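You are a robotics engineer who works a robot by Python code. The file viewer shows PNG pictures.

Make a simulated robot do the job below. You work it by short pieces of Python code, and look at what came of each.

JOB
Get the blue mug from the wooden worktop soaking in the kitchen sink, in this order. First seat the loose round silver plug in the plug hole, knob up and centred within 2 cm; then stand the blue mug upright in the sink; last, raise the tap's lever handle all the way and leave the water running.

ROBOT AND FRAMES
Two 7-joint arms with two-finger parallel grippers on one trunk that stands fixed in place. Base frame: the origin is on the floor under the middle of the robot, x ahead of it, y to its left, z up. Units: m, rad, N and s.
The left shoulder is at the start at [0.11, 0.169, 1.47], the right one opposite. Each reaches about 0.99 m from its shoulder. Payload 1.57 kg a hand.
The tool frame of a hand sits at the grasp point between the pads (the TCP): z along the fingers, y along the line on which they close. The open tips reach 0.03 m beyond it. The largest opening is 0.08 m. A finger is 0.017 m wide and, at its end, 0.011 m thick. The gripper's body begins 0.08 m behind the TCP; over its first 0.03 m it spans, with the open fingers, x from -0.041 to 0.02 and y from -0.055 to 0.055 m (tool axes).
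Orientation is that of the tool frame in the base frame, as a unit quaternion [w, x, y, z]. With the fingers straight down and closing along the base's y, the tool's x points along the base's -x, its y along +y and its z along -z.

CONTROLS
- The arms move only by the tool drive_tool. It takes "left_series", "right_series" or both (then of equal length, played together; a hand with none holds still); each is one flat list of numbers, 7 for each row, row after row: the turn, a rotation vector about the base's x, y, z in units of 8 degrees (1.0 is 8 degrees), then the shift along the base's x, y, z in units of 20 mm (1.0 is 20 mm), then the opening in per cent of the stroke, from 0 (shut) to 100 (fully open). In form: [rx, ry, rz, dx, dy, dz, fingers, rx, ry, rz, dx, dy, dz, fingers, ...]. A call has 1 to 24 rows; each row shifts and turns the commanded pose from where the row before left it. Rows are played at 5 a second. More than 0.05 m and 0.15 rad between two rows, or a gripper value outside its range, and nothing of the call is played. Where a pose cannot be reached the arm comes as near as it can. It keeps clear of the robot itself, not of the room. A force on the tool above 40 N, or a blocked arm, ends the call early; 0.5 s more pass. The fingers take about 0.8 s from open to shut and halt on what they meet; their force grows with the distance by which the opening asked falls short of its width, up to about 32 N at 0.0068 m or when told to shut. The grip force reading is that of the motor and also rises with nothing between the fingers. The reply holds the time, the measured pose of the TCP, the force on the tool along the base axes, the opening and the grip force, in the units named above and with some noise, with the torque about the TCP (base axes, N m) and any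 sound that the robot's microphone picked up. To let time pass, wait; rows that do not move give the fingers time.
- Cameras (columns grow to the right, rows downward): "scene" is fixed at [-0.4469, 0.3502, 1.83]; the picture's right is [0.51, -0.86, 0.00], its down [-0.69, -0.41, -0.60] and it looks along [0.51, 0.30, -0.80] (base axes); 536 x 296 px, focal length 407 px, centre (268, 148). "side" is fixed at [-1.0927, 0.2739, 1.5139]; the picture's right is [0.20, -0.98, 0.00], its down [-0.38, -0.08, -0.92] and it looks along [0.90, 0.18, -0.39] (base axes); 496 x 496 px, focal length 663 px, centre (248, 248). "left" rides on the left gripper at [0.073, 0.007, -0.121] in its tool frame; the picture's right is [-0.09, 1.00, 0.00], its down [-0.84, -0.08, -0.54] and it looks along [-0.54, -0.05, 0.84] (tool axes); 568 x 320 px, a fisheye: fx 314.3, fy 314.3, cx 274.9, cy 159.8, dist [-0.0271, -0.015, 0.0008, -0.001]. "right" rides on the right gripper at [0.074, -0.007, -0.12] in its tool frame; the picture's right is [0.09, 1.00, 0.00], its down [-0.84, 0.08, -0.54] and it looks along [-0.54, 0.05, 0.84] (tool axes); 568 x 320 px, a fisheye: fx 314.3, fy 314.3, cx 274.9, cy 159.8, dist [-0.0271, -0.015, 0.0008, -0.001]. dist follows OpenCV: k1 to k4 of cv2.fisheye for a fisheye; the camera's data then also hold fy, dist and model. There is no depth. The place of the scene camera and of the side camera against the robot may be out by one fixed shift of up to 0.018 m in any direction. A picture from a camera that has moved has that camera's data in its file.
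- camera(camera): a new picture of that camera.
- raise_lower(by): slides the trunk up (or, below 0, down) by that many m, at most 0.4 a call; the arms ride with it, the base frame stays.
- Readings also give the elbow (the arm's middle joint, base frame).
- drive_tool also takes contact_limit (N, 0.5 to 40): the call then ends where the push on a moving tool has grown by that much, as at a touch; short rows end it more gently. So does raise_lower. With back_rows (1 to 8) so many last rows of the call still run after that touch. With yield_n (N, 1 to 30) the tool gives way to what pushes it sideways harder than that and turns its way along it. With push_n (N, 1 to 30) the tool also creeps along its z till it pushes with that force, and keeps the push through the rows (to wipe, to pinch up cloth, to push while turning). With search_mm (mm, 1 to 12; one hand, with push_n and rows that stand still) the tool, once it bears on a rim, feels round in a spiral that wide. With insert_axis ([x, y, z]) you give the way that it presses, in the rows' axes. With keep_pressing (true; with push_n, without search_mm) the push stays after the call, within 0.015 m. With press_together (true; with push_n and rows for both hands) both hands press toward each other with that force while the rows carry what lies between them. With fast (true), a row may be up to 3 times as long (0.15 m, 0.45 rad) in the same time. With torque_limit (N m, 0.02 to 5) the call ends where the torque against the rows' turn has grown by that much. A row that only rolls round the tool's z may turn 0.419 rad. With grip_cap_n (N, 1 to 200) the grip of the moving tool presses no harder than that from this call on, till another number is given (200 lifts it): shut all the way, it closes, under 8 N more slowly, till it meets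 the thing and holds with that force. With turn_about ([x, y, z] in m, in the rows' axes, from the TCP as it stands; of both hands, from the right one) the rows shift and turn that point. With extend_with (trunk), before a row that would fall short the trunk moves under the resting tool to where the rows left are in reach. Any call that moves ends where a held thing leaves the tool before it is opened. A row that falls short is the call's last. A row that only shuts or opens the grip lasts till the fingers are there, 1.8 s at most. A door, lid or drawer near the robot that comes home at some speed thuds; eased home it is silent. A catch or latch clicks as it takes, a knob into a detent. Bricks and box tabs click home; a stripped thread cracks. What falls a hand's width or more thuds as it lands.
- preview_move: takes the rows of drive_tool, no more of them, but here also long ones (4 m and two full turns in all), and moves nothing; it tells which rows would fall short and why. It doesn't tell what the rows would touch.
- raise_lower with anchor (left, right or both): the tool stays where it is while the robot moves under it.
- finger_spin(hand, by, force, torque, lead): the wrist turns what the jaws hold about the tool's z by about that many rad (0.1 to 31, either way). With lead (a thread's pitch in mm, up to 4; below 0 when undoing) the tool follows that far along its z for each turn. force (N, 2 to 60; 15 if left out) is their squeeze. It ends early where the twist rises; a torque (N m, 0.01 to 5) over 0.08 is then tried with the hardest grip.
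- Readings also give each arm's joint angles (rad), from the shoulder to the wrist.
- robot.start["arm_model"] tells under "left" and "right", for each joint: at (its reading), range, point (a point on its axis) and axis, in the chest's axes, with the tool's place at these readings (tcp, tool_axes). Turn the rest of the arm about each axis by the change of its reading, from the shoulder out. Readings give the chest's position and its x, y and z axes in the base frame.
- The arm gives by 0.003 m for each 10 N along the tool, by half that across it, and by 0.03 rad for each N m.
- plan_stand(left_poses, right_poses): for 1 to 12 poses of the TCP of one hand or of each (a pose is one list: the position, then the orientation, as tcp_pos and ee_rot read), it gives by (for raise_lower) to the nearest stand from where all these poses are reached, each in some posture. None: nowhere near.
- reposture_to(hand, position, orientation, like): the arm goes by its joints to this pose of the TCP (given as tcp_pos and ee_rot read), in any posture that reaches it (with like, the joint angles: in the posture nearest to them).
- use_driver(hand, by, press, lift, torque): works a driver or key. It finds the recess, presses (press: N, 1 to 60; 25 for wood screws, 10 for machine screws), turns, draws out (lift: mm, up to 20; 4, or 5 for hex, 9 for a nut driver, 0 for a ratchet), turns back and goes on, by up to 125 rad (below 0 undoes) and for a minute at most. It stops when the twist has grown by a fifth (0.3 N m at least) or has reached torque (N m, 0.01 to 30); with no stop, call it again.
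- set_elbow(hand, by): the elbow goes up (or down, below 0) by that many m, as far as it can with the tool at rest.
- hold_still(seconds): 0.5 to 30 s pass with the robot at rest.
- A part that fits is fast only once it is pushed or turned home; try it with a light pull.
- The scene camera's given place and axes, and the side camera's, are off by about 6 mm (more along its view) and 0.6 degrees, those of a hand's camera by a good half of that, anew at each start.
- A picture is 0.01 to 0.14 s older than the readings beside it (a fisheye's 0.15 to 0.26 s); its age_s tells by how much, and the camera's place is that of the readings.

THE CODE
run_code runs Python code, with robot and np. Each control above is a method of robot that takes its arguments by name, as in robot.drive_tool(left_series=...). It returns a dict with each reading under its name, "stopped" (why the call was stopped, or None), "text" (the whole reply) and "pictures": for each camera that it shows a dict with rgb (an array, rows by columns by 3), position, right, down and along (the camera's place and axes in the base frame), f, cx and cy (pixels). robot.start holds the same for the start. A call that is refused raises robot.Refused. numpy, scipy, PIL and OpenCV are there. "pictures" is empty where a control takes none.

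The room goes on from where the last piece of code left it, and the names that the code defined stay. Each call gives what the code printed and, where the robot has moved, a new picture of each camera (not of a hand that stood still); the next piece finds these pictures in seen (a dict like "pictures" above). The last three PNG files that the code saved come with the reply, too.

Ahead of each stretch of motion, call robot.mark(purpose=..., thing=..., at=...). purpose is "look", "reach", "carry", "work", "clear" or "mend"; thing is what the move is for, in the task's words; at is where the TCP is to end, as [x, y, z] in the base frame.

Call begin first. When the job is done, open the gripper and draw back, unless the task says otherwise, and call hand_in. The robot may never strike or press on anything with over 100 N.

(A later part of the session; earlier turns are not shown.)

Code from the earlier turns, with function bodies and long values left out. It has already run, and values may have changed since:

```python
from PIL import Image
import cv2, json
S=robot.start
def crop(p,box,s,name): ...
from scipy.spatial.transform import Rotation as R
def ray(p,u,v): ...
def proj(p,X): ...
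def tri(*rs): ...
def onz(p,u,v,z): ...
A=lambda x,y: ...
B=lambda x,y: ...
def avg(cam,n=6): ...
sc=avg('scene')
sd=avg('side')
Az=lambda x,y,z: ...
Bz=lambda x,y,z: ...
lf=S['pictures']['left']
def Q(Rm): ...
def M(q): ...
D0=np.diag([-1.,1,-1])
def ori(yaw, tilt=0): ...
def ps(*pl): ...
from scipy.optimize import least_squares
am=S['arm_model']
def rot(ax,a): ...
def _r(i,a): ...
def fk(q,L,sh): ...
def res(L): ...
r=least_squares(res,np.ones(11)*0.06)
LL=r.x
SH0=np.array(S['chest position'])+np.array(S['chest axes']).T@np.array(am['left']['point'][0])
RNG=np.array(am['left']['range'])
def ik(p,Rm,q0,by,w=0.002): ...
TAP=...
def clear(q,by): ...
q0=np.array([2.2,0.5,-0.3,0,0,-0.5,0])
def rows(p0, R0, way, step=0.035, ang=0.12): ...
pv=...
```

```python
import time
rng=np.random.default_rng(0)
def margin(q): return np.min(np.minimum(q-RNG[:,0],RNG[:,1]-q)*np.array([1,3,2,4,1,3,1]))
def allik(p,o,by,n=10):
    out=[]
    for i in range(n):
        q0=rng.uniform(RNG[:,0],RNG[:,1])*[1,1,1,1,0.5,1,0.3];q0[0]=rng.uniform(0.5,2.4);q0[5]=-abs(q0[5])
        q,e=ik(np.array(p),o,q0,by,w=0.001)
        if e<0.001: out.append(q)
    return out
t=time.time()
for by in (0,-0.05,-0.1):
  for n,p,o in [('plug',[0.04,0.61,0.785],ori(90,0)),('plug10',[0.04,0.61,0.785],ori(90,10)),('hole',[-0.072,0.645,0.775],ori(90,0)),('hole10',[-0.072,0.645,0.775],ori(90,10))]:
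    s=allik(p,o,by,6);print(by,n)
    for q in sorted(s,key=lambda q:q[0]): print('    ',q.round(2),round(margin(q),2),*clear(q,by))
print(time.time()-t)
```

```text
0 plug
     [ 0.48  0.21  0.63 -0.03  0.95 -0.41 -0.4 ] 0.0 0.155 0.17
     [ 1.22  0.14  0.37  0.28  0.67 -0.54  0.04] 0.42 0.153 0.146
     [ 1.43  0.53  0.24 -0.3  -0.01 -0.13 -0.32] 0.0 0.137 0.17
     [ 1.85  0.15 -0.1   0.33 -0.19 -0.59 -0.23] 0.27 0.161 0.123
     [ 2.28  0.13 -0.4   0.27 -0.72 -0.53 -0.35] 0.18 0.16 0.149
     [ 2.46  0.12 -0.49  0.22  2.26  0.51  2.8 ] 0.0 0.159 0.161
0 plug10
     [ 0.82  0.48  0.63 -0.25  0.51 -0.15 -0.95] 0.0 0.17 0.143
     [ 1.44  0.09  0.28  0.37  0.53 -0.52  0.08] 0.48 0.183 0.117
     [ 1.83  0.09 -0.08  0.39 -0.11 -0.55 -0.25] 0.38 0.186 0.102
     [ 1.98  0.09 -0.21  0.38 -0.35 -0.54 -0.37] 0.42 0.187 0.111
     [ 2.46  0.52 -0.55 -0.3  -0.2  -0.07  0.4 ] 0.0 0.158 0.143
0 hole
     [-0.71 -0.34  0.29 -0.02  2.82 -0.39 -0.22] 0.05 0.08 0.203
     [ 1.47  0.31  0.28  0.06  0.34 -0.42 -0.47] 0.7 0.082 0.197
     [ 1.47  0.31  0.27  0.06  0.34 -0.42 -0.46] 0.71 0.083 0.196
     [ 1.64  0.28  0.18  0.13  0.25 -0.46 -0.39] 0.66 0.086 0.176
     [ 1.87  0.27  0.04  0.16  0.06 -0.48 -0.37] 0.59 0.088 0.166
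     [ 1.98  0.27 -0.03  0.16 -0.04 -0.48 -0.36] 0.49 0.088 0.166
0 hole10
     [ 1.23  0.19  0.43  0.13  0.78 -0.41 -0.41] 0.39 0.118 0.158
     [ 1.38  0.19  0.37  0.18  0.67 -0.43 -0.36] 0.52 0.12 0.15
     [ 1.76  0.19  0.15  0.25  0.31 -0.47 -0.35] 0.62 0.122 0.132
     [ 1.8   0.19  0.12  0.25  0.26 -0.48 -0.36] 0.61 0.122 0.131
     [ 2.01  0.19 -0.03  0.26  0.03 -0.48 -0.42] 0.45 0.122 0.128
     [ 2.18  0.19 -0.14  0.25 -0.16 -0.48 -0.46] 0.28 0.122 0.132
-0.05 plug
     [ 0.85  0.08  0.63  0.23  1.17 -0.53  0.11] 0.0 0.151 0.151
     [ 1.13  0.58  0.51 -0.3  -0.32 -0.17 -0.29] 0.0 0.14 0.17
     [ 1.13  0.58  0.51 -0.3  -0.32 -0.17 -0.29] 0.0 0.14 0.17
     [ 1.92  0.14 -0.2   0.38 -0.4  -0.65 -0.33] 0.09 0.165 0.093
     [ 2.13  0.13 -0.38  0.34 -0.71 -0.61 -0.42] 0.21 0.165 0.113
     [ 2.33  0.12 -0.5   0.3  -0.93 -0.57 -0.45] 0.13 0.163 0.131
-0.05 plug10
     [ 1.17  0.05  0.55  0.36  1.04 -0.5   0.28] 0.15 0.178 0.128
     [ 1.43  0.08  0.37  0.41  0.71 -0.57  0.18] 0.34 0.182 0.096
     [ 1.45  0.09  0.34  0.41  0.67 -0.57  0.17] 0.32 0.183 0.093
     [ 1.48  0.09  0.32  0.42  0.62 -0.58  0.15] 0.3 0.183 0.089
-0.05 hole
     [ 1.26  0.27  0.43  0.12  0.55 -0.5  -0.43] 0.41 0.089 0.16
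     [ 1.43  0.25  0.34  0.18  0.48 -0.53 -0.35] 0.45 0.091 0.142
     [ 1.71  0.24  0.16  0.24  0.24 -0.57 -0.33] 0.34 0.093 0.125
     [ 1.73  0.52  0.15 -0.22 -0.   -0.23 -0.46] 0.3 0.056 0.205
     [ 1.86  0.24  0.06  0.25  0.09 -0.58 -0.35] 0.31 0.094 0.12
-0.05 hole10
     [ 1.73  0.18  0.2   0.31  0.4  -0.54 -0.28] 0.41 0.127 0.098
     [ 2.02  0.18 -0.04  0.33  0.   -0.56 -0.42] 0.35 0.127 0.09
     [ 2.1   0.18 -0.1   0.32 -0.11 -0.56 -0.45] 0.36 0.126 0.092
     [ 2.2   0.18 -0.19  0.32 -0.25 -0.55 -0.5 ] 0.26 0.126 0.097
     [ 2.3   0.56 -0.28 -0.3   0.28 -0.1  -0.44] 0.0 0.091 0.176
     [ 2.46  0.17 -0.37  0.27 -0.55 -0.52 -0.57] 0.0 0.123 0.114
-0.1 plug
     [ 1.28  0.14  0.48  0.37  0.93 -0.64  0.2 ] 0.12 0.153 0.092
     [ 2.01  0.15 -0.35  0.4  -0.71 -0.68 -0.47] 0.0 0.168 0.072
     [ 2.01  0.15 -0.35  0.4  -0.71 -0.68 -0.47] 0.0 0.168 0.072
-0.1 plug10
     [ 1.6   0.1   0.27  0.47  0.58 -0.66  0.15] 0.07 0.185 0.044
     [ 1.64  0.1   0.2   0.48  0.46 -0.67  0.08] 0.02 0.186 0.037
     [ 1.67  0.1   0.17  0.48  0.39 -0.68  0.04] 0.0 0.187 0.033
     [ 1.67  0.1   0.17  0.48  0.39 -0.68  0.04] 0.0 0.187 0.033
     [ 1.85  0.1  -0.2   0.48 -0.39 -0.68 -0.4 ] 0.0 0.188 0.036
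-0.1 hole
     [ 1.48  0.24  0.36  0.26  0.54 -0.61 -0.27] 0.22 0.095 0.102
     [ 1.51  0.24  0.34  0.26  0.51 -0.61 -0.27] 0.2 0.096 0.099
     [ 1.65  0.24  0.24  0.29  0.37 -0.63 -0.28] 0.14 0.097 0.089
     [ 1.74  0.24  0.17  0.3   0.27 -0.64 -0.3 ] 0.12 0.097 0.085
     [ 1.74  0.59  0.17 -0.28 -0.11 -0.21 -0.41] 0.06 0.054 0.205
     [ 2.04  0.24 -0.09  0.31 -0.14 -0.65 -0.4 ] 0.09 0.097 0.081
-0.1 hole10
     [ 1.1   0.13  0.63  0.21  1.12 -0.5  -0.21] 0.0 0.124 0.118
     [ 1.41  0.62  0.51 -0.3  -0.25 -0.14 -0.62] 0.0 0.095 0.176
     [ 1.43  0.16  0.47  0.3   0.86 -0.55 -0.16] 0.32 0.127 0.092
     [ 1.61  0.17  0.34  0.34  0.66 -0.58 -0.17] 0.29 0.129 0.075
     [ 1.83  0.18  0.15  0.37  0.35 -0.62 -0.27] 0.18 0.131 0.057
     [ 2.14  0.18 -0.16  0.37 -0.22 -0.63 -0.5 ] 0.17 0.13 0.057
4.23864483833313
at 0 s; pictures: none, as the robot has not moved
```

```python
from scipy.optimize import minimize
MUL=np.array([1,3,2,4,1,3,1.])
def best(p,o,by,seeds):
    sh=SH0+[0,0,by];b=(-1,None)
    def eq(x):
        a,m,_,_=fk(x[:7],LL,sh);return np.r_[a-p,0.2*R.from_matrix(m@o.T).as_rotvec()]
    for s in seeds:
        r=minimize(lambda x:-x[7],np.r_[s,0],jac=lambda x:np.r_[np.zeros(7),-1],method='SLSQP',constraints=[{'type':'eq','fun':eq},{'type':'ineq','fun':lambda x:np.r_[(x[:7]-RNG[:,0])*MUL-x[7],(RNG[:,1]-x[:7])*MUL-x[7]]}],options={'maxiter':40})
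        if np.linalg.norm(eq(r.x))<1e-3 and r.x[7]>b[0]: b=(r.x[7],r.x[:7])
    return b
t=time.time()
for tl in (0,15):
  print('tilt',tl)
  for z in (1.15,1.1,1.05,1.0,0.95,0.9,0.85,0.8,0.75,0.7):
    print(z,[round(float(best(np.array([SH0[0]+r_,SH0[1],z]),ori(0,tl),0,[[1.0,0.3,-0.5,0.2,-0.5,-0.6,0]])[0]),2) for r_ in (0.38,0.41,0.44,0.47,0.5,0.53,0.56,0.59,0.62)])
print(time.time()-t)
```

```text
tilt 0
1.15 [-0.35, -0.38, -0.41, -0.39, -0.2, 0.02, 0.13, 0.15, -1.0]
1.1 [-0.23, -0.26, -0.28, -0.28, -0.22, -0.03, 0.2, 0.24, -1.0]
1.05 [-0.14, -0.16, -0.17, -0.17, -0.14, -0.01, 0.21, 0.34, -1.0]
1.0 [-0.06, -0.07, -0.07, -0.06, -0.03, 0.07, 0.27, 0.44, -1.0]
0.95 [0.02, 0.02, 0.03, 0.05, 0.09, 0.18, 0.38, 0.54, -1.0]
0.9 [0.11, 0.12, 0.14, 0.16, 0.21, 0.32, 0.54, -1.0, -1.0]
0.85 [0.22, 0.23, 0.26, 0.29, 0.36, 0.5, 0.73, -1.0, -1.0]
0.8 [0.34, 0.36, 0.39, 0.45, 0.55, 0.78, -1.0, -1.0, -1.0]
0.75 [0.48, 0.51, 0.56, 0.65, 0.84, -1.0, -1.0, -1.0, -1.0]
0.7 [0.64, 0.69, 0.79, 1.02, -1.0, -1.0, -1.0, -1.0, -1.0]
tilt 15
1.15 [-0.09, -0.13, -0.16, -0.18, -0.18, -0.17, -0.11, 0.03, 0.23]
1.1 [-0.02, -0.05, -0.07, -0.08, -0.08, -0.06, -0.02, 0.07, 0.24]
1.05 [0.04, 0.02, 0.01, 0.01, 0.02, 0.04, 0.08, 0.16, 0.29]
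1.0 [0.06, 0.09, 0.09, 0.1, 0.12, 0.14, 0.19, 0.26, 0.39]
0.95 [0.15, 0.17, 0.18, 0.2, 0.22, 0.25, 0.3, 0.38, 0.52]
0.9 [0.25, 0.26, 0.28, 0.31, 0.34, 0.38, 0.44, 0.53, 0.68]
0.85 [0.36, 0.38, 0.4, 0.43, 0.47, 0.52, 0.59, 0.71, 0.88]
0.8 [0.5, 0.52, 0.54, 0.57, 0.62, 0.68, 0.78, 0.96, -1.0]
0.75 [0.65, 0.67, 0.7, 0.74, 0.8, 0.9, 1.08, -1.0, -1.0]
0.7 [0.83, 0.85, 0.9, 0.96, 1.06, 1.06, -1.0, -1.0, -1.0]
5.041224956512451
at 0 s; pictures: none, as the robot has not moved
```

```python
from scipy.interpolate import PchipInterpolator, CubicSpline
def pol(az,r,z): return np.array([SH0[0]+r*np.cos(np.radians(az)),SH0[1]+r*np.sin(np.radians(az)),z])
def path(p0,R0,g0,way,step=0.035,ang=0.11,ease=True,nmin=2):
    P=[np.array(p0,float)]+[np.array(w[0],float) for w in way]
    Rs=[R0]+[w[1] for w in way];G=[g0]+[w[2] for w in way]
    rv=[R.from_matrix(m@R0.T).as_rotvec() for m in Rs]
    s=np.r_[0,np.cumsum([max(np.linalg.norm(P[i+1]-P[i])/step,R.from_matrix(Rs[i+1]@Rs[i].T).magnitude()/ang,1e-3) for i in range(len(way))])]
    f=PchipInterpolator(s,np.c_[P,rv,G])
    n=max(nmin,int(np.ceil(s[-1]+(1 if ease else 0))))
    w=np.ones(n)
    if ease and n>2: w[0]=w[-1]=0.5
    u=np.cumsum(w)/w.sum()*s[-1]
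    return [(x[:3],R.from_rotvec(x[3:6]).as_matrix()@R0,float(np.clip(x[6],0,100))) for x in f(u)]
p0=np.array(S['left_tcp_pos']);R0=M(S['left_ee_rot'])
way=[(pol(35,0.565,1.15),ori(22,0),90),(pol(52,0.57,1.13),ori(45,0),80),(pol(70,0.57,1.105),ori(66,0),70),(pol(87,0.565,1.06),ori(83,0),60),(pol(95,0.545,0.97),ori(90,0),55),(pol(98,0.49,0.89),ori(90,4),55),(pol(99,0.45,0.83),ori(90,8),55)]
pa=path(p0,R0,100,way,step=0.046);print(len(pa))
print(robot.preview_move(left_series=rows(p0,R0,pa[:24]))['text'])
q=np.array(S['left_joint angles'])
for P,O,g in pa:
    q,e=ik(P,O,q,0);print(P.round(3),q.round(2),round(e,4),*clear(q,0))
```

```text
23
every row is in reach
[0.618 0.376 1.157] [ 1.21  0.57 -0.53  0.1   0.14 -0.68 -0.02] 0.0 0.445 0.232
[0.607 0.416 1.155] [ 1.24  0.57 -0.51  0.1   0.13 -0.68 -0.  ] 0.0 0.439 0.23
[0.592 0.453 1.153] [ 1.28  0.56 -0.49  0.1   0.11 -0.68  0.02] 0.0 0.431 0.229
[0.575 0.49  1.15 ] [ 1.31  0.56 -0.47  0.1   0.1  -0.68  0.04] 0.0 0.423 0.231
[0.552 0.525 1.147] [ 1.36  0.55 -0.45  0.1   0.08 -0.68  0.06] 0.0 0.415 0.237
[0.524 0.56  1.141] [ 1.42  0.54 -0.45  0.11  0.05 -0.68  0.08] 0.0 0.404 0.247
[0.491 0.592 1.135] [ 1.5   0.54 -0.44  0.11  0.03 -0.68  0.1 ] 0.0 0.392 0.26
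[0.458 0.621 1.129] [ 1.57  0.53 -0.45  0.12  0.01 -0.68  0.11] 0.0 0.381 0.273
[0.422 0.646 1.124] [ 1.65  0.52 -0.44  0.12 -0.01 -0.68  0.13] 0.0 0.367 0.287
[0.384 0.671 1.118] [ 1.71  0.51 -0.44  0.12 -0.03 -0.68  0.13] 0.0 0.351 0.301
[0.344 0.691 1.112] [ 1.79  0.5  -0.44  0.13 -0.05 -0.68  0.13] 0.0 0.332 0.313
[0.303 0.705 1.105] [ 1.87  0.49 -0.45  0.13 -0.08 -0.68  0.14] 0.0 0.312 0.32
[0.26  0.716 1.096] [ 1.97  0.48 -0.46  0.14 -0.11 -0.68  0.14] 0.0 0.289 0.325
[0.215 0.725 1.086] [ 2.05  0.47 -0.46  0.14 -0.15 -0.68  0.12] 0.0 0.263 0.327
[0.172 0.731 1.074] [ 2.11  0.45 -0.46  0.15 -0.19 -0.68  0.1 ] 0.0 0.236 0.327
[0.135 0.733 1.058] [ 2.17  0.43 -0.46  0.16 -0.24 -0.67  0.08] 0.0 0.205 0.322
[0.102 0.729 1.029] [ 2.24  0.4  -0.47  0.16 -0.32 -0.66  0.06] 0.0 0.17 0.307
[0.073 0.719 0.992] [ 2.31  0.36 -0.49  0.16 -0.41 -0.64  0.02] 0.0 0.144 0.287
[0.057 0.705 0.956] [ 2.38  0.32 -0.51  0.17 -0.53 -0.62 -0.04] 0.0 0.129 0.267
[0.046 0.679 0.921] [ 2.33  0.23 -0.51  0.25 -0.77 -0.62 -0.25] 0.0 0.118 0.23
[0.041 0.651 0.885] [ 2.26  0.16 -0.5   0.31 -0.86 -0.6  -0.41] 0.0 0.117 0.2
[0.04  0.626 0.849] [ 2.24  0.11 -0.48  0.35 -0.87 -0.56 -0.51] 0.0 0.138 0.177
[0.039 0.614 0.83 ] [ 2.24  0.08 -0.48  0.36 -0.86 -0.54 -0.55] 0.0 0.155 0.159
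at 0 s; pictures: scene, side
```

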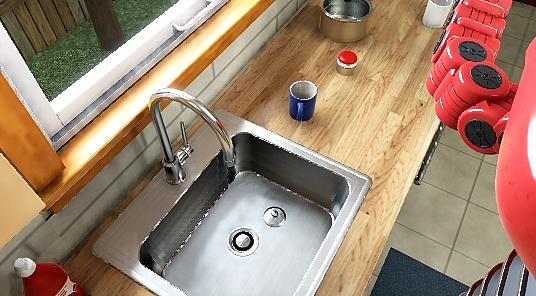

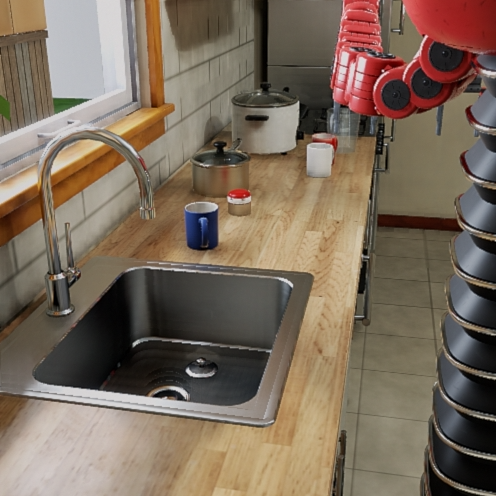

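```python
cur={'p':p0.copy(),'R':R0.copy(),'g':100}
LOG=[]
def show(r):
    print('stopped',r['stopped']);print('\n'.join(l for l in r['text'].split('\n') if not l.startswith('right_')))
def go(way,step=0.04,ang=0.11,ease=True,nmin=2,tail=0,**kw):
    pa=path(cur['p'],cur['R'],cur['g'],way,step,ang,ease,nmin);pa+= [pa[-1]]*tail
    rs=rows(cur['p'],cur['R'],pa)
    pv=robot.preview_move(left_series=rs)['text']
    if 'every row' not in pv: raise RuntimeError(pv)
    r=robot.drive_tool(left_series=rs,**kw);LOG.append(r)
    if r['stopped'] or kw.get('yield_n') or kw.get('push_n'): cur.update(p=np.array(r['left_tcp_pos']),R=M(r['left_ee_rot']),g=pa[-1][2])
    else: cur.update(p=pa[-1][0],R=pa[-1][1],g=pa[-1][2])
    print('aim',pa[-1][0]);show(r);return r
def big(p,name,s=2): crop(p,(0,0,p['rgb'].shape[1],p['rgb'].shape[0]),s,name)
robot.mark(purpose='reach',thing='silver plug',at=[0.04,0.61,0.785])
r=go(way[:3]+[(pol(85,0.567,1.068),ori(81,0),60)],step=0.044)
V=[avg('left',4)];big(V[-1],'a.png')
```

```text
aim [0.1593 0.7339 1.068 ]
stopped None
t: 4.5
left_tcp_pos: [0.1585, 0.7327, 1.0689]
left_ee_rot: [0.001, -0.647, 0.762, -0.001]
left_force: [-0.1, 0.8, -0.1]
left_torque: [-0.04, 0.0, -0.03]
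left_finger_gap: 0.0491
left_gripper_force: 0.0
left_joint angles: [2.274, 0.532, -0.524, 0.045, 0.028, -0.586, 0.187]
left_elbow: [0.0878, 0.5501, 1.3305]
left joints allow a turn about the tool's z of: [3.142, -2.793]
trunk travel left (down, up): [-0.783, 0.107]
chest position: [0.0034, 0.003, 1.3895]
chest axes: [[1.0, 0.0001, -0.0021], [-0.0001, 1.0, -0.0019], [0.0021, 0.0019, 1.0]]
at 4 s; pictures: scene, left, side, a.png
```

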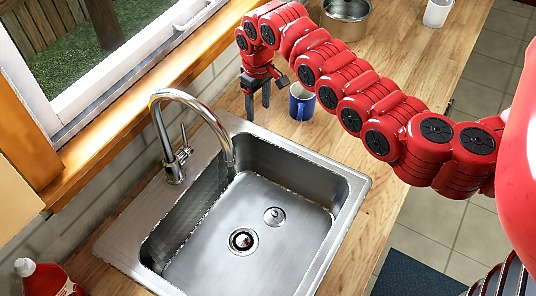

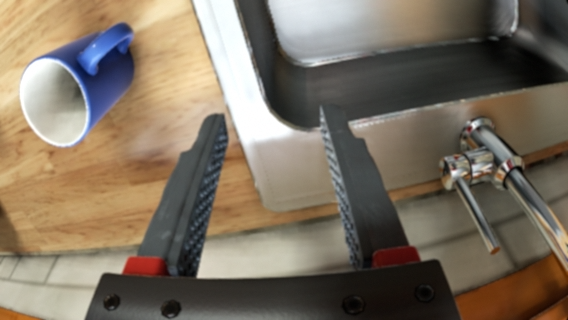

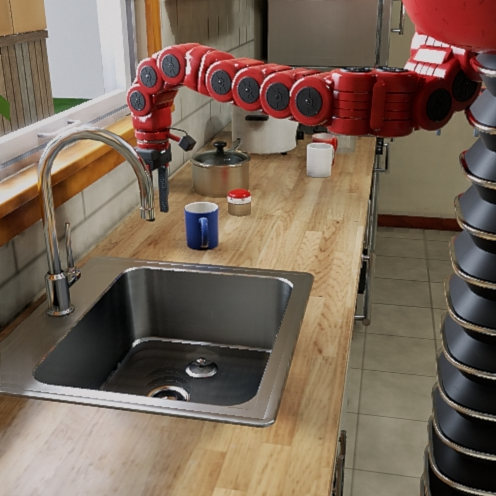

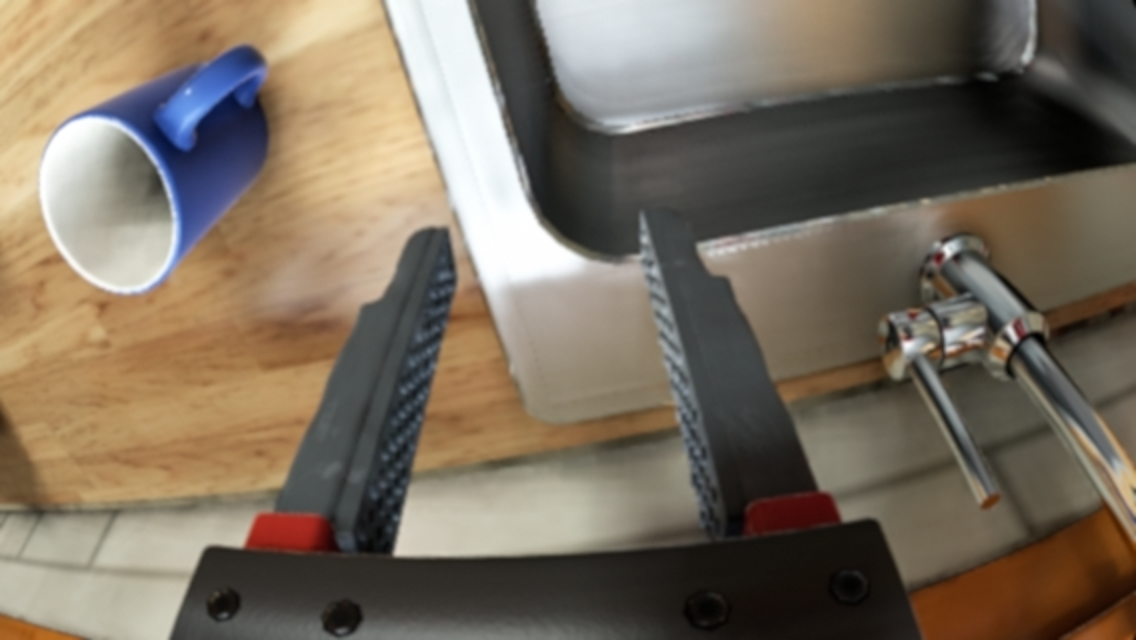

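```python
L1=V[0];sc1=avg('scene',4);sd1=avg('side',4)
H=lambda p,x,y,s=2: ray(p,x/s-.5,y/s-.5)
for n,a,b,c in [('levertop',(310,313),(269,455),(990,501)),('leverbase',(332,428),(285,630),(916,358)),('mugtop',(917,150),(806,390),(107,205)),('tapbase',(280,590),(240,800),(956,272))]:
    print(n,tri(A(*a),H(L1,*c)),tri(B(*b),H(L1,*c)))
def over(p,pts,box,s,name):
    im=np.array(Image.fromarray(p['rgb']).crop(box).resize(((box[2]-box[0])*s,(box[3]-box[1])*s),Image.BICUBIC))
    for u,v in proj(p,np.array(pts)): cv2.circle(im,(int((u+.5-box[0])*s),int((v+.5-box[1])*s)),3,(0,255,0),-1)
    Image.fromarray(im).save(name)
P=np.array(r['left_tcp_pos']);O=M(r['left_ee_rot'])
tips=[P+O@[0,s*0.03,0.03] for s in (1,-1)]+list(fk(r['left_joint angles'],LL,SH0)[2])
over(sc1,tips,(210,0,330,140),8,'a.png');over(sd1,tips,(110,110,230,260),8,'b.png')
crop(L1,(420,100,560,270),7,'c.png')
```

```text
levertop (array([0.0082, 0.8702, 1.0611]), [0.0023770097915605318, 0.002377009791560184]) (array([0.0172, 0.8554, 1.0666]), [0.005107395128078702, 0.005107395128078745])
leverbase (array([0.0032, 0.8701, 0.9678]), [0.000637345412577085, 0.0006373454125771184]) (array([0.0106, 0.855 , 0.9758]), [0.004922323044675788, 0.00492232304467584])
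mugtop (array([0.3046, 0.6807, 1.018 ]), [0.004014612077162729, 0.004014612077162904]) (array([0.3344, 0.6782, 0.9972]), [0.006685695254888569, 0.0066856952548884985])
tapbase (array([-0.0631,  0.8695,  0.9008]), [0.0013411194243080071, 0.0013411194243077612]) (array([-0.0522,  0.8561,  0.9132]), [0.004911272400154341, 0.004911272400154367])
at 4 s; pictures: a.png, b.png, c.png
```

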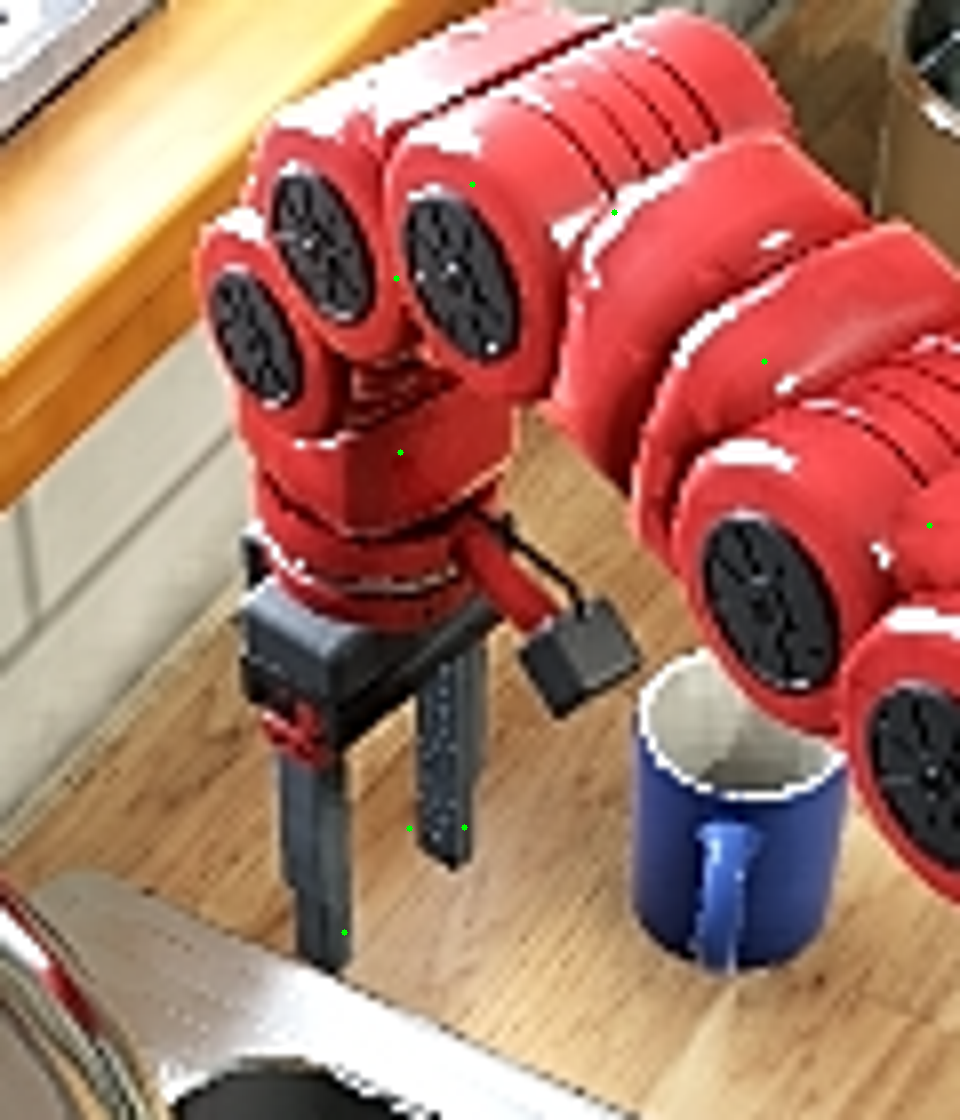

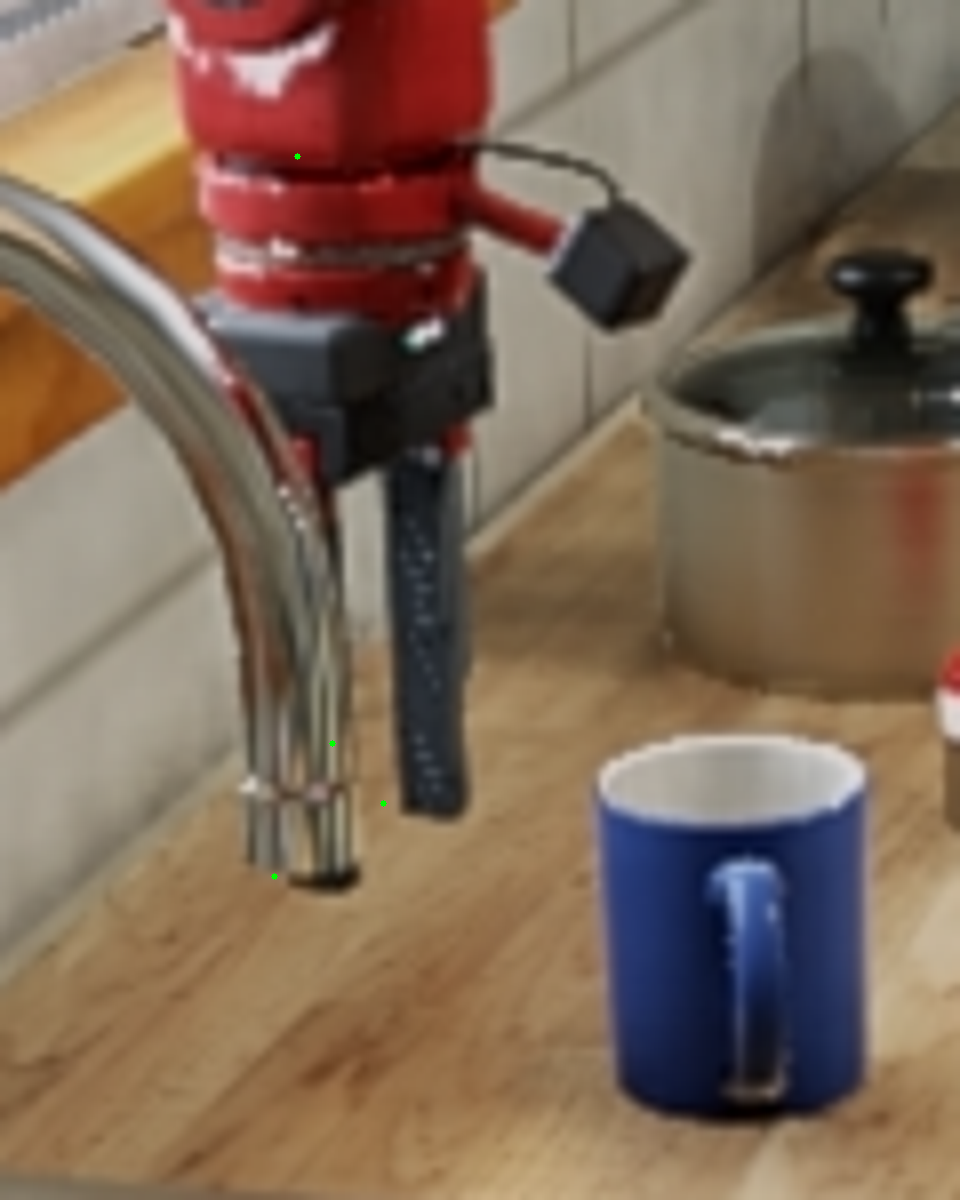

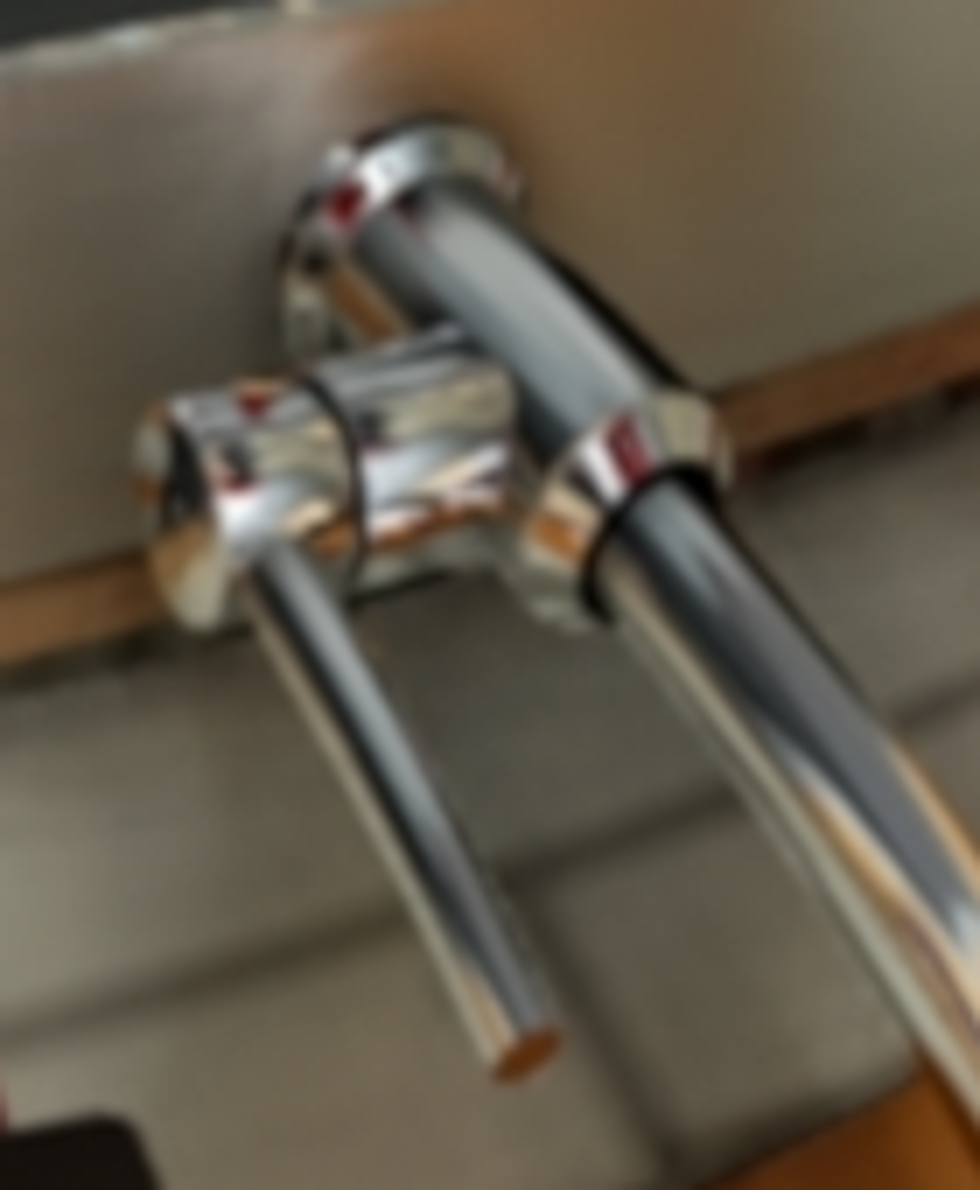

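```python
def corr(p,x):
    # x: shift(3) and turn(3) in camera axes
    C=np.stack([p['right'],p['down'],p['along']],1);C2=C@R.from_rotvec(x[3:]).as_matrix()
    q=dict(p);q.update(position=p['position']+C@x[:3],right=C2[:,0],down=C2[:,1],along=C2[:,2]);return q
ua=lambda x,y:(120+x/5-.5,60+y/5-.5)
ub=lambda x,y:(x/4-.5,110+y/4-.5)
uc=lambda x,y,x0=0,y0=0,s=2:(x0+x/s-.5,y0+y/s-.5)
def tp(r,h,y,z=0.03): return np.array(r[h+'_tcp_pos'])+M(r[h+'_ee_rot'])@[0,y,z]
r1=LOG[0]
known=[(0,sc,uc(322,962,210,0,8),tp(r1,'left',0.03)),(0,sc,uc(446,857,210,0,8),tp(r1,'left',-0.03)),
(1,sd,uc(323,882,110,110,8),tp(r1,'left',0.03)),(1,sd,uc(433,810,110,110,8),tp(r1,'left',-0.03)),
(1,sd,uc(180,665,300,0,5),tp(S,'left',0.0455)),(1,sd,uc(362,670,300,0,5),tp(S,'left',-0.0455)),(1,sd,uc(693,675,300,0,5),tp(S,'right',0.0455)),(1,sd,uc(882,682,300,0,5),tp(S,'right',-0.0455))]
F={'knob':[(0,sc,uc(437,190,220,190,8)),(1,sd,uc(1088-640,205,145,335,8))],
'plug':[(0,sc,uc(438,214,220,190,8)),(1,sd,uc(1093-640,273,145,335,8))],
'hole':[(0,sc,uc(185,410,220,190,8)),(1,sd,ub(672,1150))],
'mugtop':[(0,sc,ua(917,150)),(1,sd,ub(806,390)),(2,L1,uc(109,203))],
'levertop':[(0,sc,uc(503,273,140,100,12)),(1,sd,uc(373,135,30,210,10)),(2,L1,uc(526,1055,420,100,7))],
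'leverbase':[(0,sc,uc(555,555,140,100,12)),(1,sd,uc(408,580,30,210,10)),(2,L1,uc(280,560,420,100,7))],
'collar':[(0,sc,uc(355,705,140,100,12)),(1,sd,uc(252,622,30,210,10)),(2,L1,uc(655,545,420,100,7))],
'tapbase':[(0,sc,uc(428,920,140,100,12)),(1,sd,uc(303,1000,30,210,10)),(2,L1,uc(402,248,420,100,7))],
'spout':[(0,sc,ua(550,525)),(1,sd,ub(592,430))],
'red':[(0,sc,(347,57)),(1,sd,ub(957,333)),(2,lf,(511,16))],
}
def BA():
    names=list(F)
    X0=np.concatenate([tri(*[ray(p,*uv) for c,p,uv in F[n]])[0] for n in names])
    sig=np.array([0.009]*3+[0.008]*3+[0.009]*3+[0.008]*3+[0.003]*3+[0.005]*3)
    def f(x):
        o=[x[:18]/sig]
        for c,p,uv,X in known: o.append((proj(corr(p,x[6*c:6*c+6]),X)[0]-uv)/0.6)
        for i,n in enumerate(names):
            for c,p,uv in F[n]: o.append((proj(corr(p,x[6*c:6*c+6]),x[18+3*i:21+3*i])[0]-uv)/(1.0 if c==2 else 0.6))
        return np.concatenate(o)
    r=least_squares(f,np.r_[np.zeros(18),X0],loss='soft_l1')
    print(r.x[:18].reshape(3,6),np.abs(r.fun).max(),r.cost)
    W={n:r.x[18+3*i:21+3*i] for i,n in enumerate(names)}
    for n in W: print(n,W[n])
    return r.x[:18].reshape(3,6),W
CX,W=BA()
scc=corr(sc,CX[0]);sdc=corr(sd,CX[1]);L1c=corr(L1,CX[2])
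z=W['tapbase'][2]-0.002
for n,a in [('far rim',(850,460)),('front rim',(1075,800)),('back rim',(400,570)),('near rim',(250,1120))]: print(n,onz(scc,*ua(*a),z))
print(onz(L1c,*uc(500,100),z),onz(L1c,*uc(800,225),z),'wall',onz(L1c,*uc(600,443),z))
```

```text
[[-0.0006 -0.0069  0.0039  0.002   0.0072 -0.0067]
 [ 0.0003 -0.0053  0.0079 -0.0013 -0.0101 -0.0029]
 [-0.0009  0.0001  0.0006  0.0003 -0.0006 -0.002 ]] 1.5936691130937675 10.43666775460872
knob [0.0568 0.6174 0.7629]
plug [0.0586 0.6173 0.7409]
hole [-0.0562  0.6538  0.7442]
mugtop [0.3224 0.6833 1.0055]
levertop [0.0145 0.8639 1.0662]
leverbase [0.0074 0.8629 0.9756]
collar [-0.0532  0.864   0.9936]
tapbase [-0.0532  0.8622  0.9125]
spout [-0.0576  0.67    1.1179]
red [0.5706 0.6489 0.9621]
far rim [0.1778 0.6409 0.9105]
front rim [0.0508 0.4422 0.9105]
back rim [-0.0122  0.8133  0.9105]
near rim [-0.2866  0.6943  0.9105]
[0.1799 0.7168 0.9105] [0.0489 0.8119 0.9105] wall [0.1803 0.9316 0.9105]
at 4 s; pictures: none, as the robot has not moved
```

```python
robot.mark(purpose='reach',thing='silver plug',at=[0.057,0.613,0.782])
r=go([([0.085,0.715,0.98],ori(88,2),55),([0.062,0.655,0.895],ori(90,7),55),([0.058,0.622,0.85],ori(90,10),55)],step=0.036)
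V.append(avg('left',4));L2=V[-1]
over(corr(L2,CX[2]),[W['knob'],W['plug'],W['hole']],(0,0,568,320),2,'a.png')
print(clear(np.array(r['left_joint angles']),0))
```

```text
aim [0.058 0.622 0.85 ]
stopped None
t: 8.1
left_tcp_pos: [0.0562, 0.6209, 0.8498]
left_ee_rot: [0.059, -0.704, 0.705, 0.064]
left_force: [-0.3, 0.1, -1.1]
left_torque: [0.01, 0.0, 0.0]
left_finger_gap: 0.0461
left_gripper_force: 0.1
left_joint angles: [2.087, 0.087, -0.433, 0.401, -0.787, -0.567, -0.531]
left_elbow: [0.1541, 0.4089, 1.085]
left joints allow a turn about the tool's z of: [3.142, -3.491]
trunk travel left (down, up): [-0.783, 0.107]
chest position: [0.0023, 0.0029, 1.3869]
chest axes: [[1.0, 0.0, -0.0021], [0.0, 1.0, -0.0015], [0.0021, 0.0015, 1.0]]
(np.float64(0.16), np.float64(0.163))
at 8 s; pictures: scene, left, side, a.png
```

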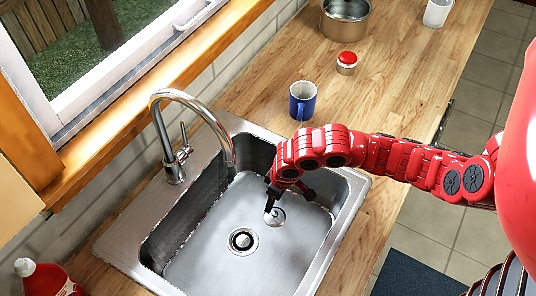

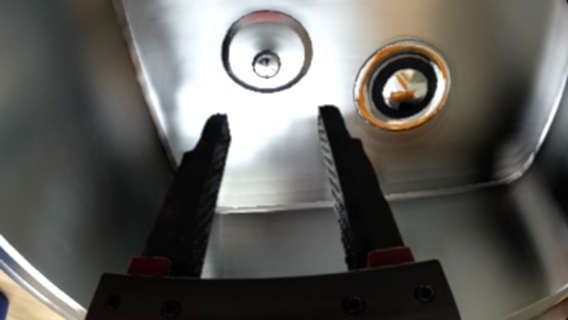

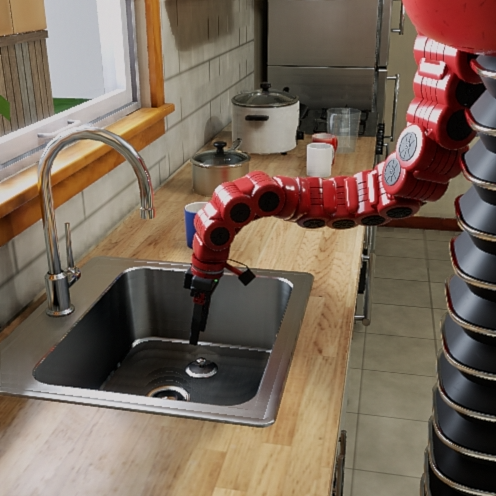

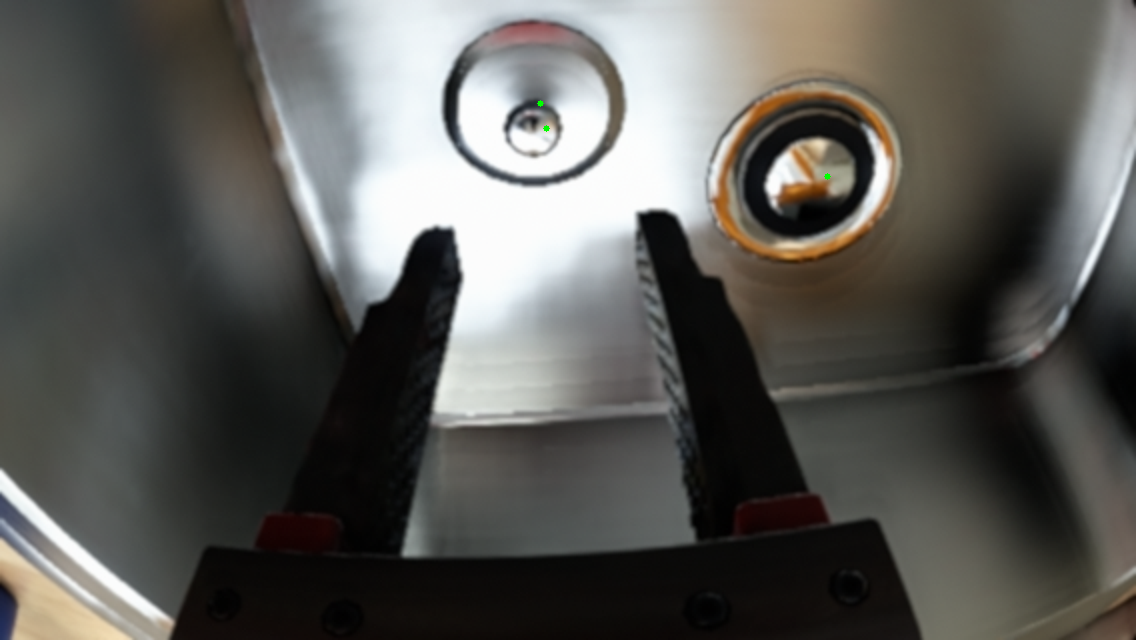

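```python
r2=LOG[-1];sc2=avg('scene',4);sd2=avg('side',4)
tips=[tp(r2,'left',0.028),tp(r2,'left',-0.028),W['knob'],W['plug'],W['hole']]
over(corr(sc2,CX[0]),tips,(220,170,310,265),10,'a.png');over(corr(sd2,CX[1]),tips,(140,315,230,410),11,'b.png')
over(corr(L2,CX[2]),[tp(r2,'left',0.023),tp(r2,'left',-0.023)],(190,0,470,160),5,'c.png')
```

```text
at 8 s; pictures: a.png, b.png, c.png
```

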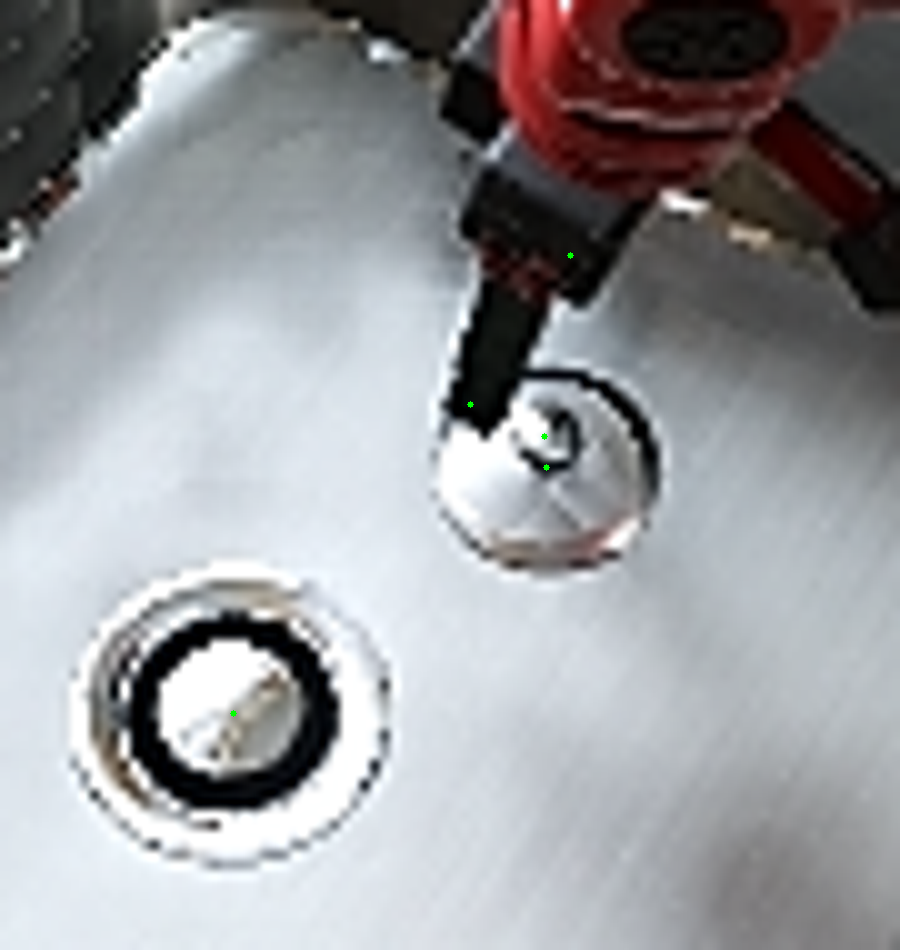

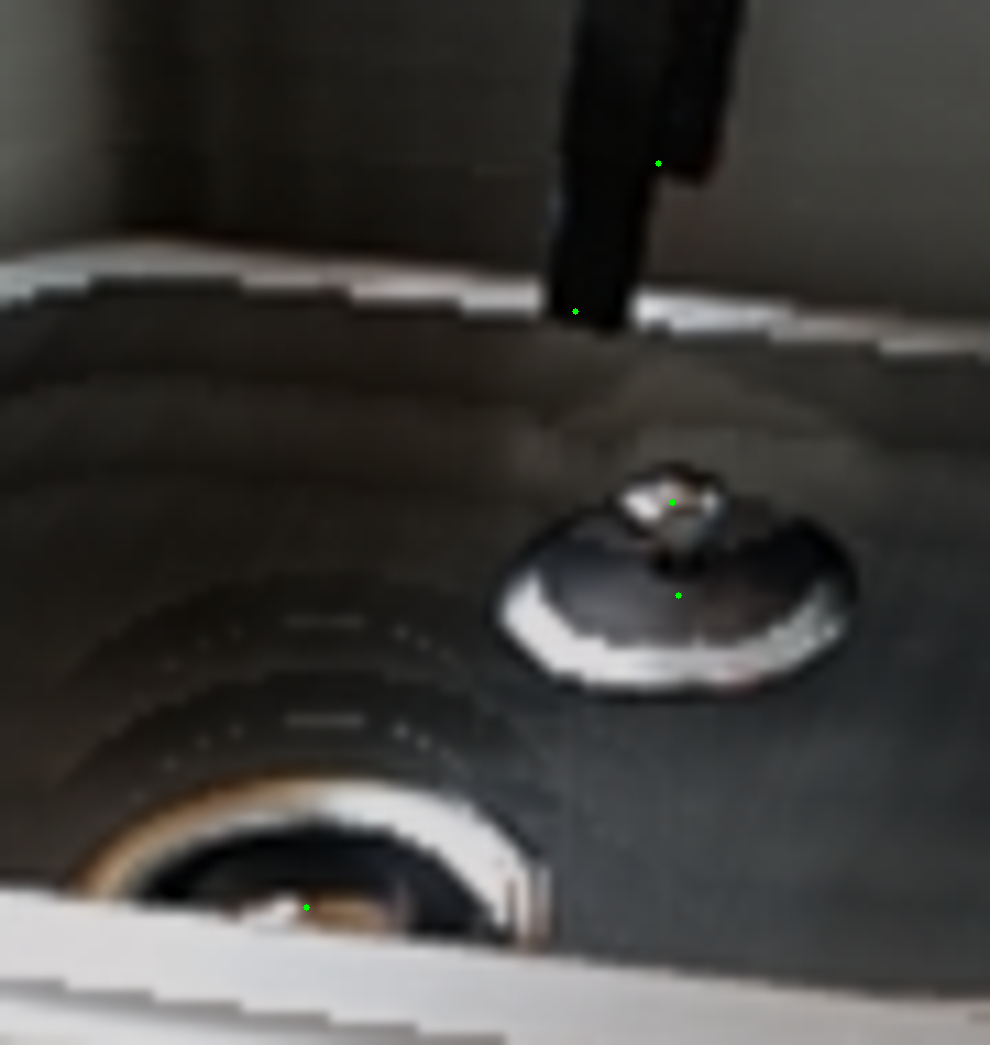

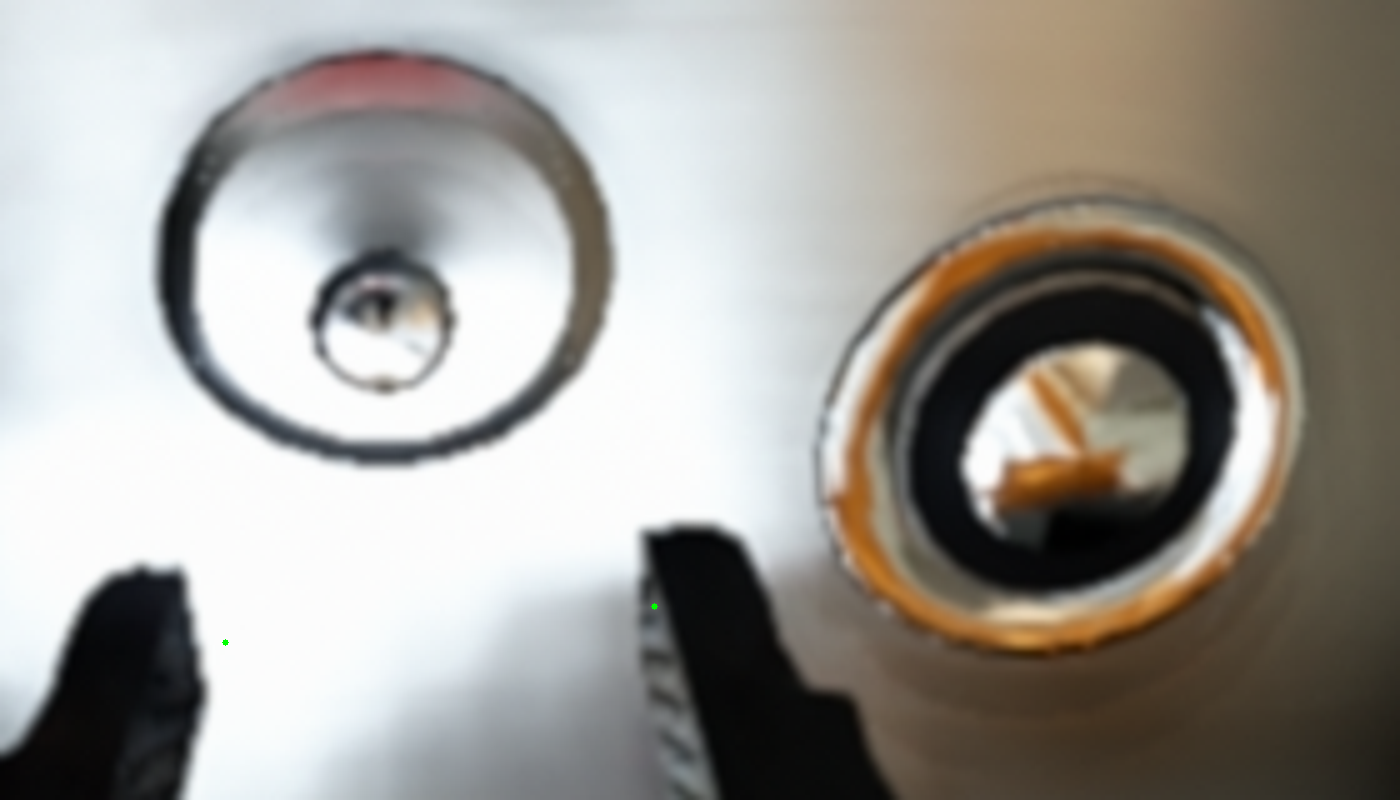

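```python
known+=[(1,sd,uc(590,320,140,315,11),tp(r2,'left',0.028)),(1,sd,uc(675,172,140,315,11),tp(r2,'left',-0.028)),(0,sc,uc(474,415,220,170,10),tp(r2,'left',0.028)),
(2,L2,uc(203,647,190,0,5),tp(r2,'left',-0.023)),(2,L2,uc(640,606,190,0,5),tp(r2,'left',0.023))]
F['knob'].append((2,L2,uc(383,320,190,0,5)));F['plug'].append((2,L2,uc(386,262,190,0,5)))
F['hole']=[(0,sc,uc(231,715,220,170,10)),(2,L2,uc(1066,432,190,0,5))]
CX,W=BA()
L2c=corr(L2,CX[2]);L1c=corr(L1,CX[2]);scc=corr(sc,CX[0]);sdc=corr(sd,CX[1])
def circ(obs,x0):
    def f(x): return [np.linalg.norm(onz(p,*uv,x[2])[:2]-x[:2])-x[3] for p,uv in obs]
    r=least_squares(f,x0);return r.x,np.abs(r.fun).max()
print('plug',circ([(L2c,uc(x,y,190,0,5)) for x,y in [(157,265),(614,262),(385,50),(388,466),(220,115),(550,115),(230,405),(550,400)]]+[(scc,uc(x,y,220,170,10)) for x,y in [(433,470),(661,470),(548,368),(548,574)]]+[(sdc,uc(x,y,140,315,11)) for x,y in [(495,605),(860,590),(680,697)]],[0.06,0.617,0.74,0.035]))
print('hole',circ([(L2c,uc(x,y,190,0,5)) for x,y in [(815,460),(1305,400),(1100,196),(1040,657),(900,280),(1250,260),(880,600),(1220,585)]]+[(scc,uc(x,y,220,170,10)) for x,y in [(70,715),(391,715),(232,562),(232,866)]]+[(sdc,uc(x,y,140,315,11)) for x,y in [(330,772),(550,920),(75,880)]],[-0.05,0.65,0.74,0.045]))
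print('black ring',[onz(L2c,*uc(x,y,190,0,5),0.735) for x,y in [(908,460),(1235,410),(1100,285),(1050,592)]])
print('knob width',onz(L2c,*uc(311,320,190,0,5),W['knob'][2])-onz(L2c,*uc(455,320,190,0,5),W['knob'][2]))
print('mug',circ([(L1c,uc(x,y)) for x,y in [(39,185),(92,115),(179,225),(128,294),(155,160),(65,260),(55,135),(168,275)]]+[(scc,ua(x,y)) for x,y in [(847,150),(988,150),(917,101),(917,199)]]+[(sdc,uc(x,y,110,110,8)) for x,y in [(597,785),(868,778),(735,735),(735,828)]],[0.32,0.68,1.0,0.04]))
```

```text
[[-0.0025 -0.0047  0.0072  0.0046  0.0085 -0.0062]
 [-0.0037 -0.0041  0.0113 -0.0003 -0.0079 -0.0021]
 [ 0.0013 -0.0004  0.0025 -0.0007 -0.0019  0.0014]] 2.7540508266259662 16.70095031779182
knob [0.059  0.6182 0.7618]
plug [0.0587 0.6179 0.742 ]
hole [-0.052   0.6584  0.7345]
mugtop [0.3181 0.6831 1.0069]
levertop [0.0146 0.8638 1.0662]
leverbase [0.0074 0.8628 0.9762]
collar [-0.0527  0.8641  0.9939]
tapbase [-0.0527  0.8624  0.9134]
spout [-0.0576  0.6708  1.1179]
red [0.5725 0.6497 0.9616]
plug (array([0.0589, 0.6186, 0.7414, 0.0337]), np.float64(0.0011624290861017156))
hole (array([-0.0522,  0.6578,  0.7393,  0.0454]), np.float64(0.002043361854410286))
black ring [array([-0.0234,  0.6624,  0.735 ]), array([-0.0847,  0.6543,  0.735 ]), array([-0.0545,  0.6304,  0.735 ]), array([-0.0535,  0.6917,  0.735 ])]
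knob width [ 0.019  -0.0022  0.    ]
mug (array([0.3264, 0.6853, 1.004 , 0.0393]), np.float64(0.0021628016786278403))
at 8 s; pictures: none, as the robot has not moved
```

```python
robot.mark(purpose='reach',thing='silver plug',at=[0.059,0.615,0.783])
r=go([([0.060,0.6155,0.783],ori(90,10),42)],step=0.02)
V.append(avg('left',4));big(V[-1],'a.png');crop(avg('side',3),(140,315,230,410),10,'b.png')
```

```text
aim [0.06   0.6155 0.783 ]
stopped None
t: 9.6
left_tcp_pos: [0.0578, 0.6155, 0.7852]
left_ee_rot: [0.06, -0.704, 0.705, 0.061]
left_force: [0.6, -0.3, -0.7]
left_torque: [-0.01, 0.03, 0.0]
left_finger_gap: 0.0353
left_gripper_force: 0.1
left_joint angles: [2.182, 0.075, -0.393, 0.339, -0.684, -0.494, -0.463]
left_elbow: [0.1409, 0.3988, 1.0534]
left joints allow a turn about the tool's z of: [3.142, -3.491]
trunk travel left (down, up): [-0.783, 0.107]
chest position: [0.0023, 0.0028, 1.3869]
chest axes: [[1.0, 0.0, -0.0021], [0.0, 1.0, -0.0014], [0.0021, 0.0014, 1.0]]
at 10 s; pictures: scene, left, side, a.png, b.png
```

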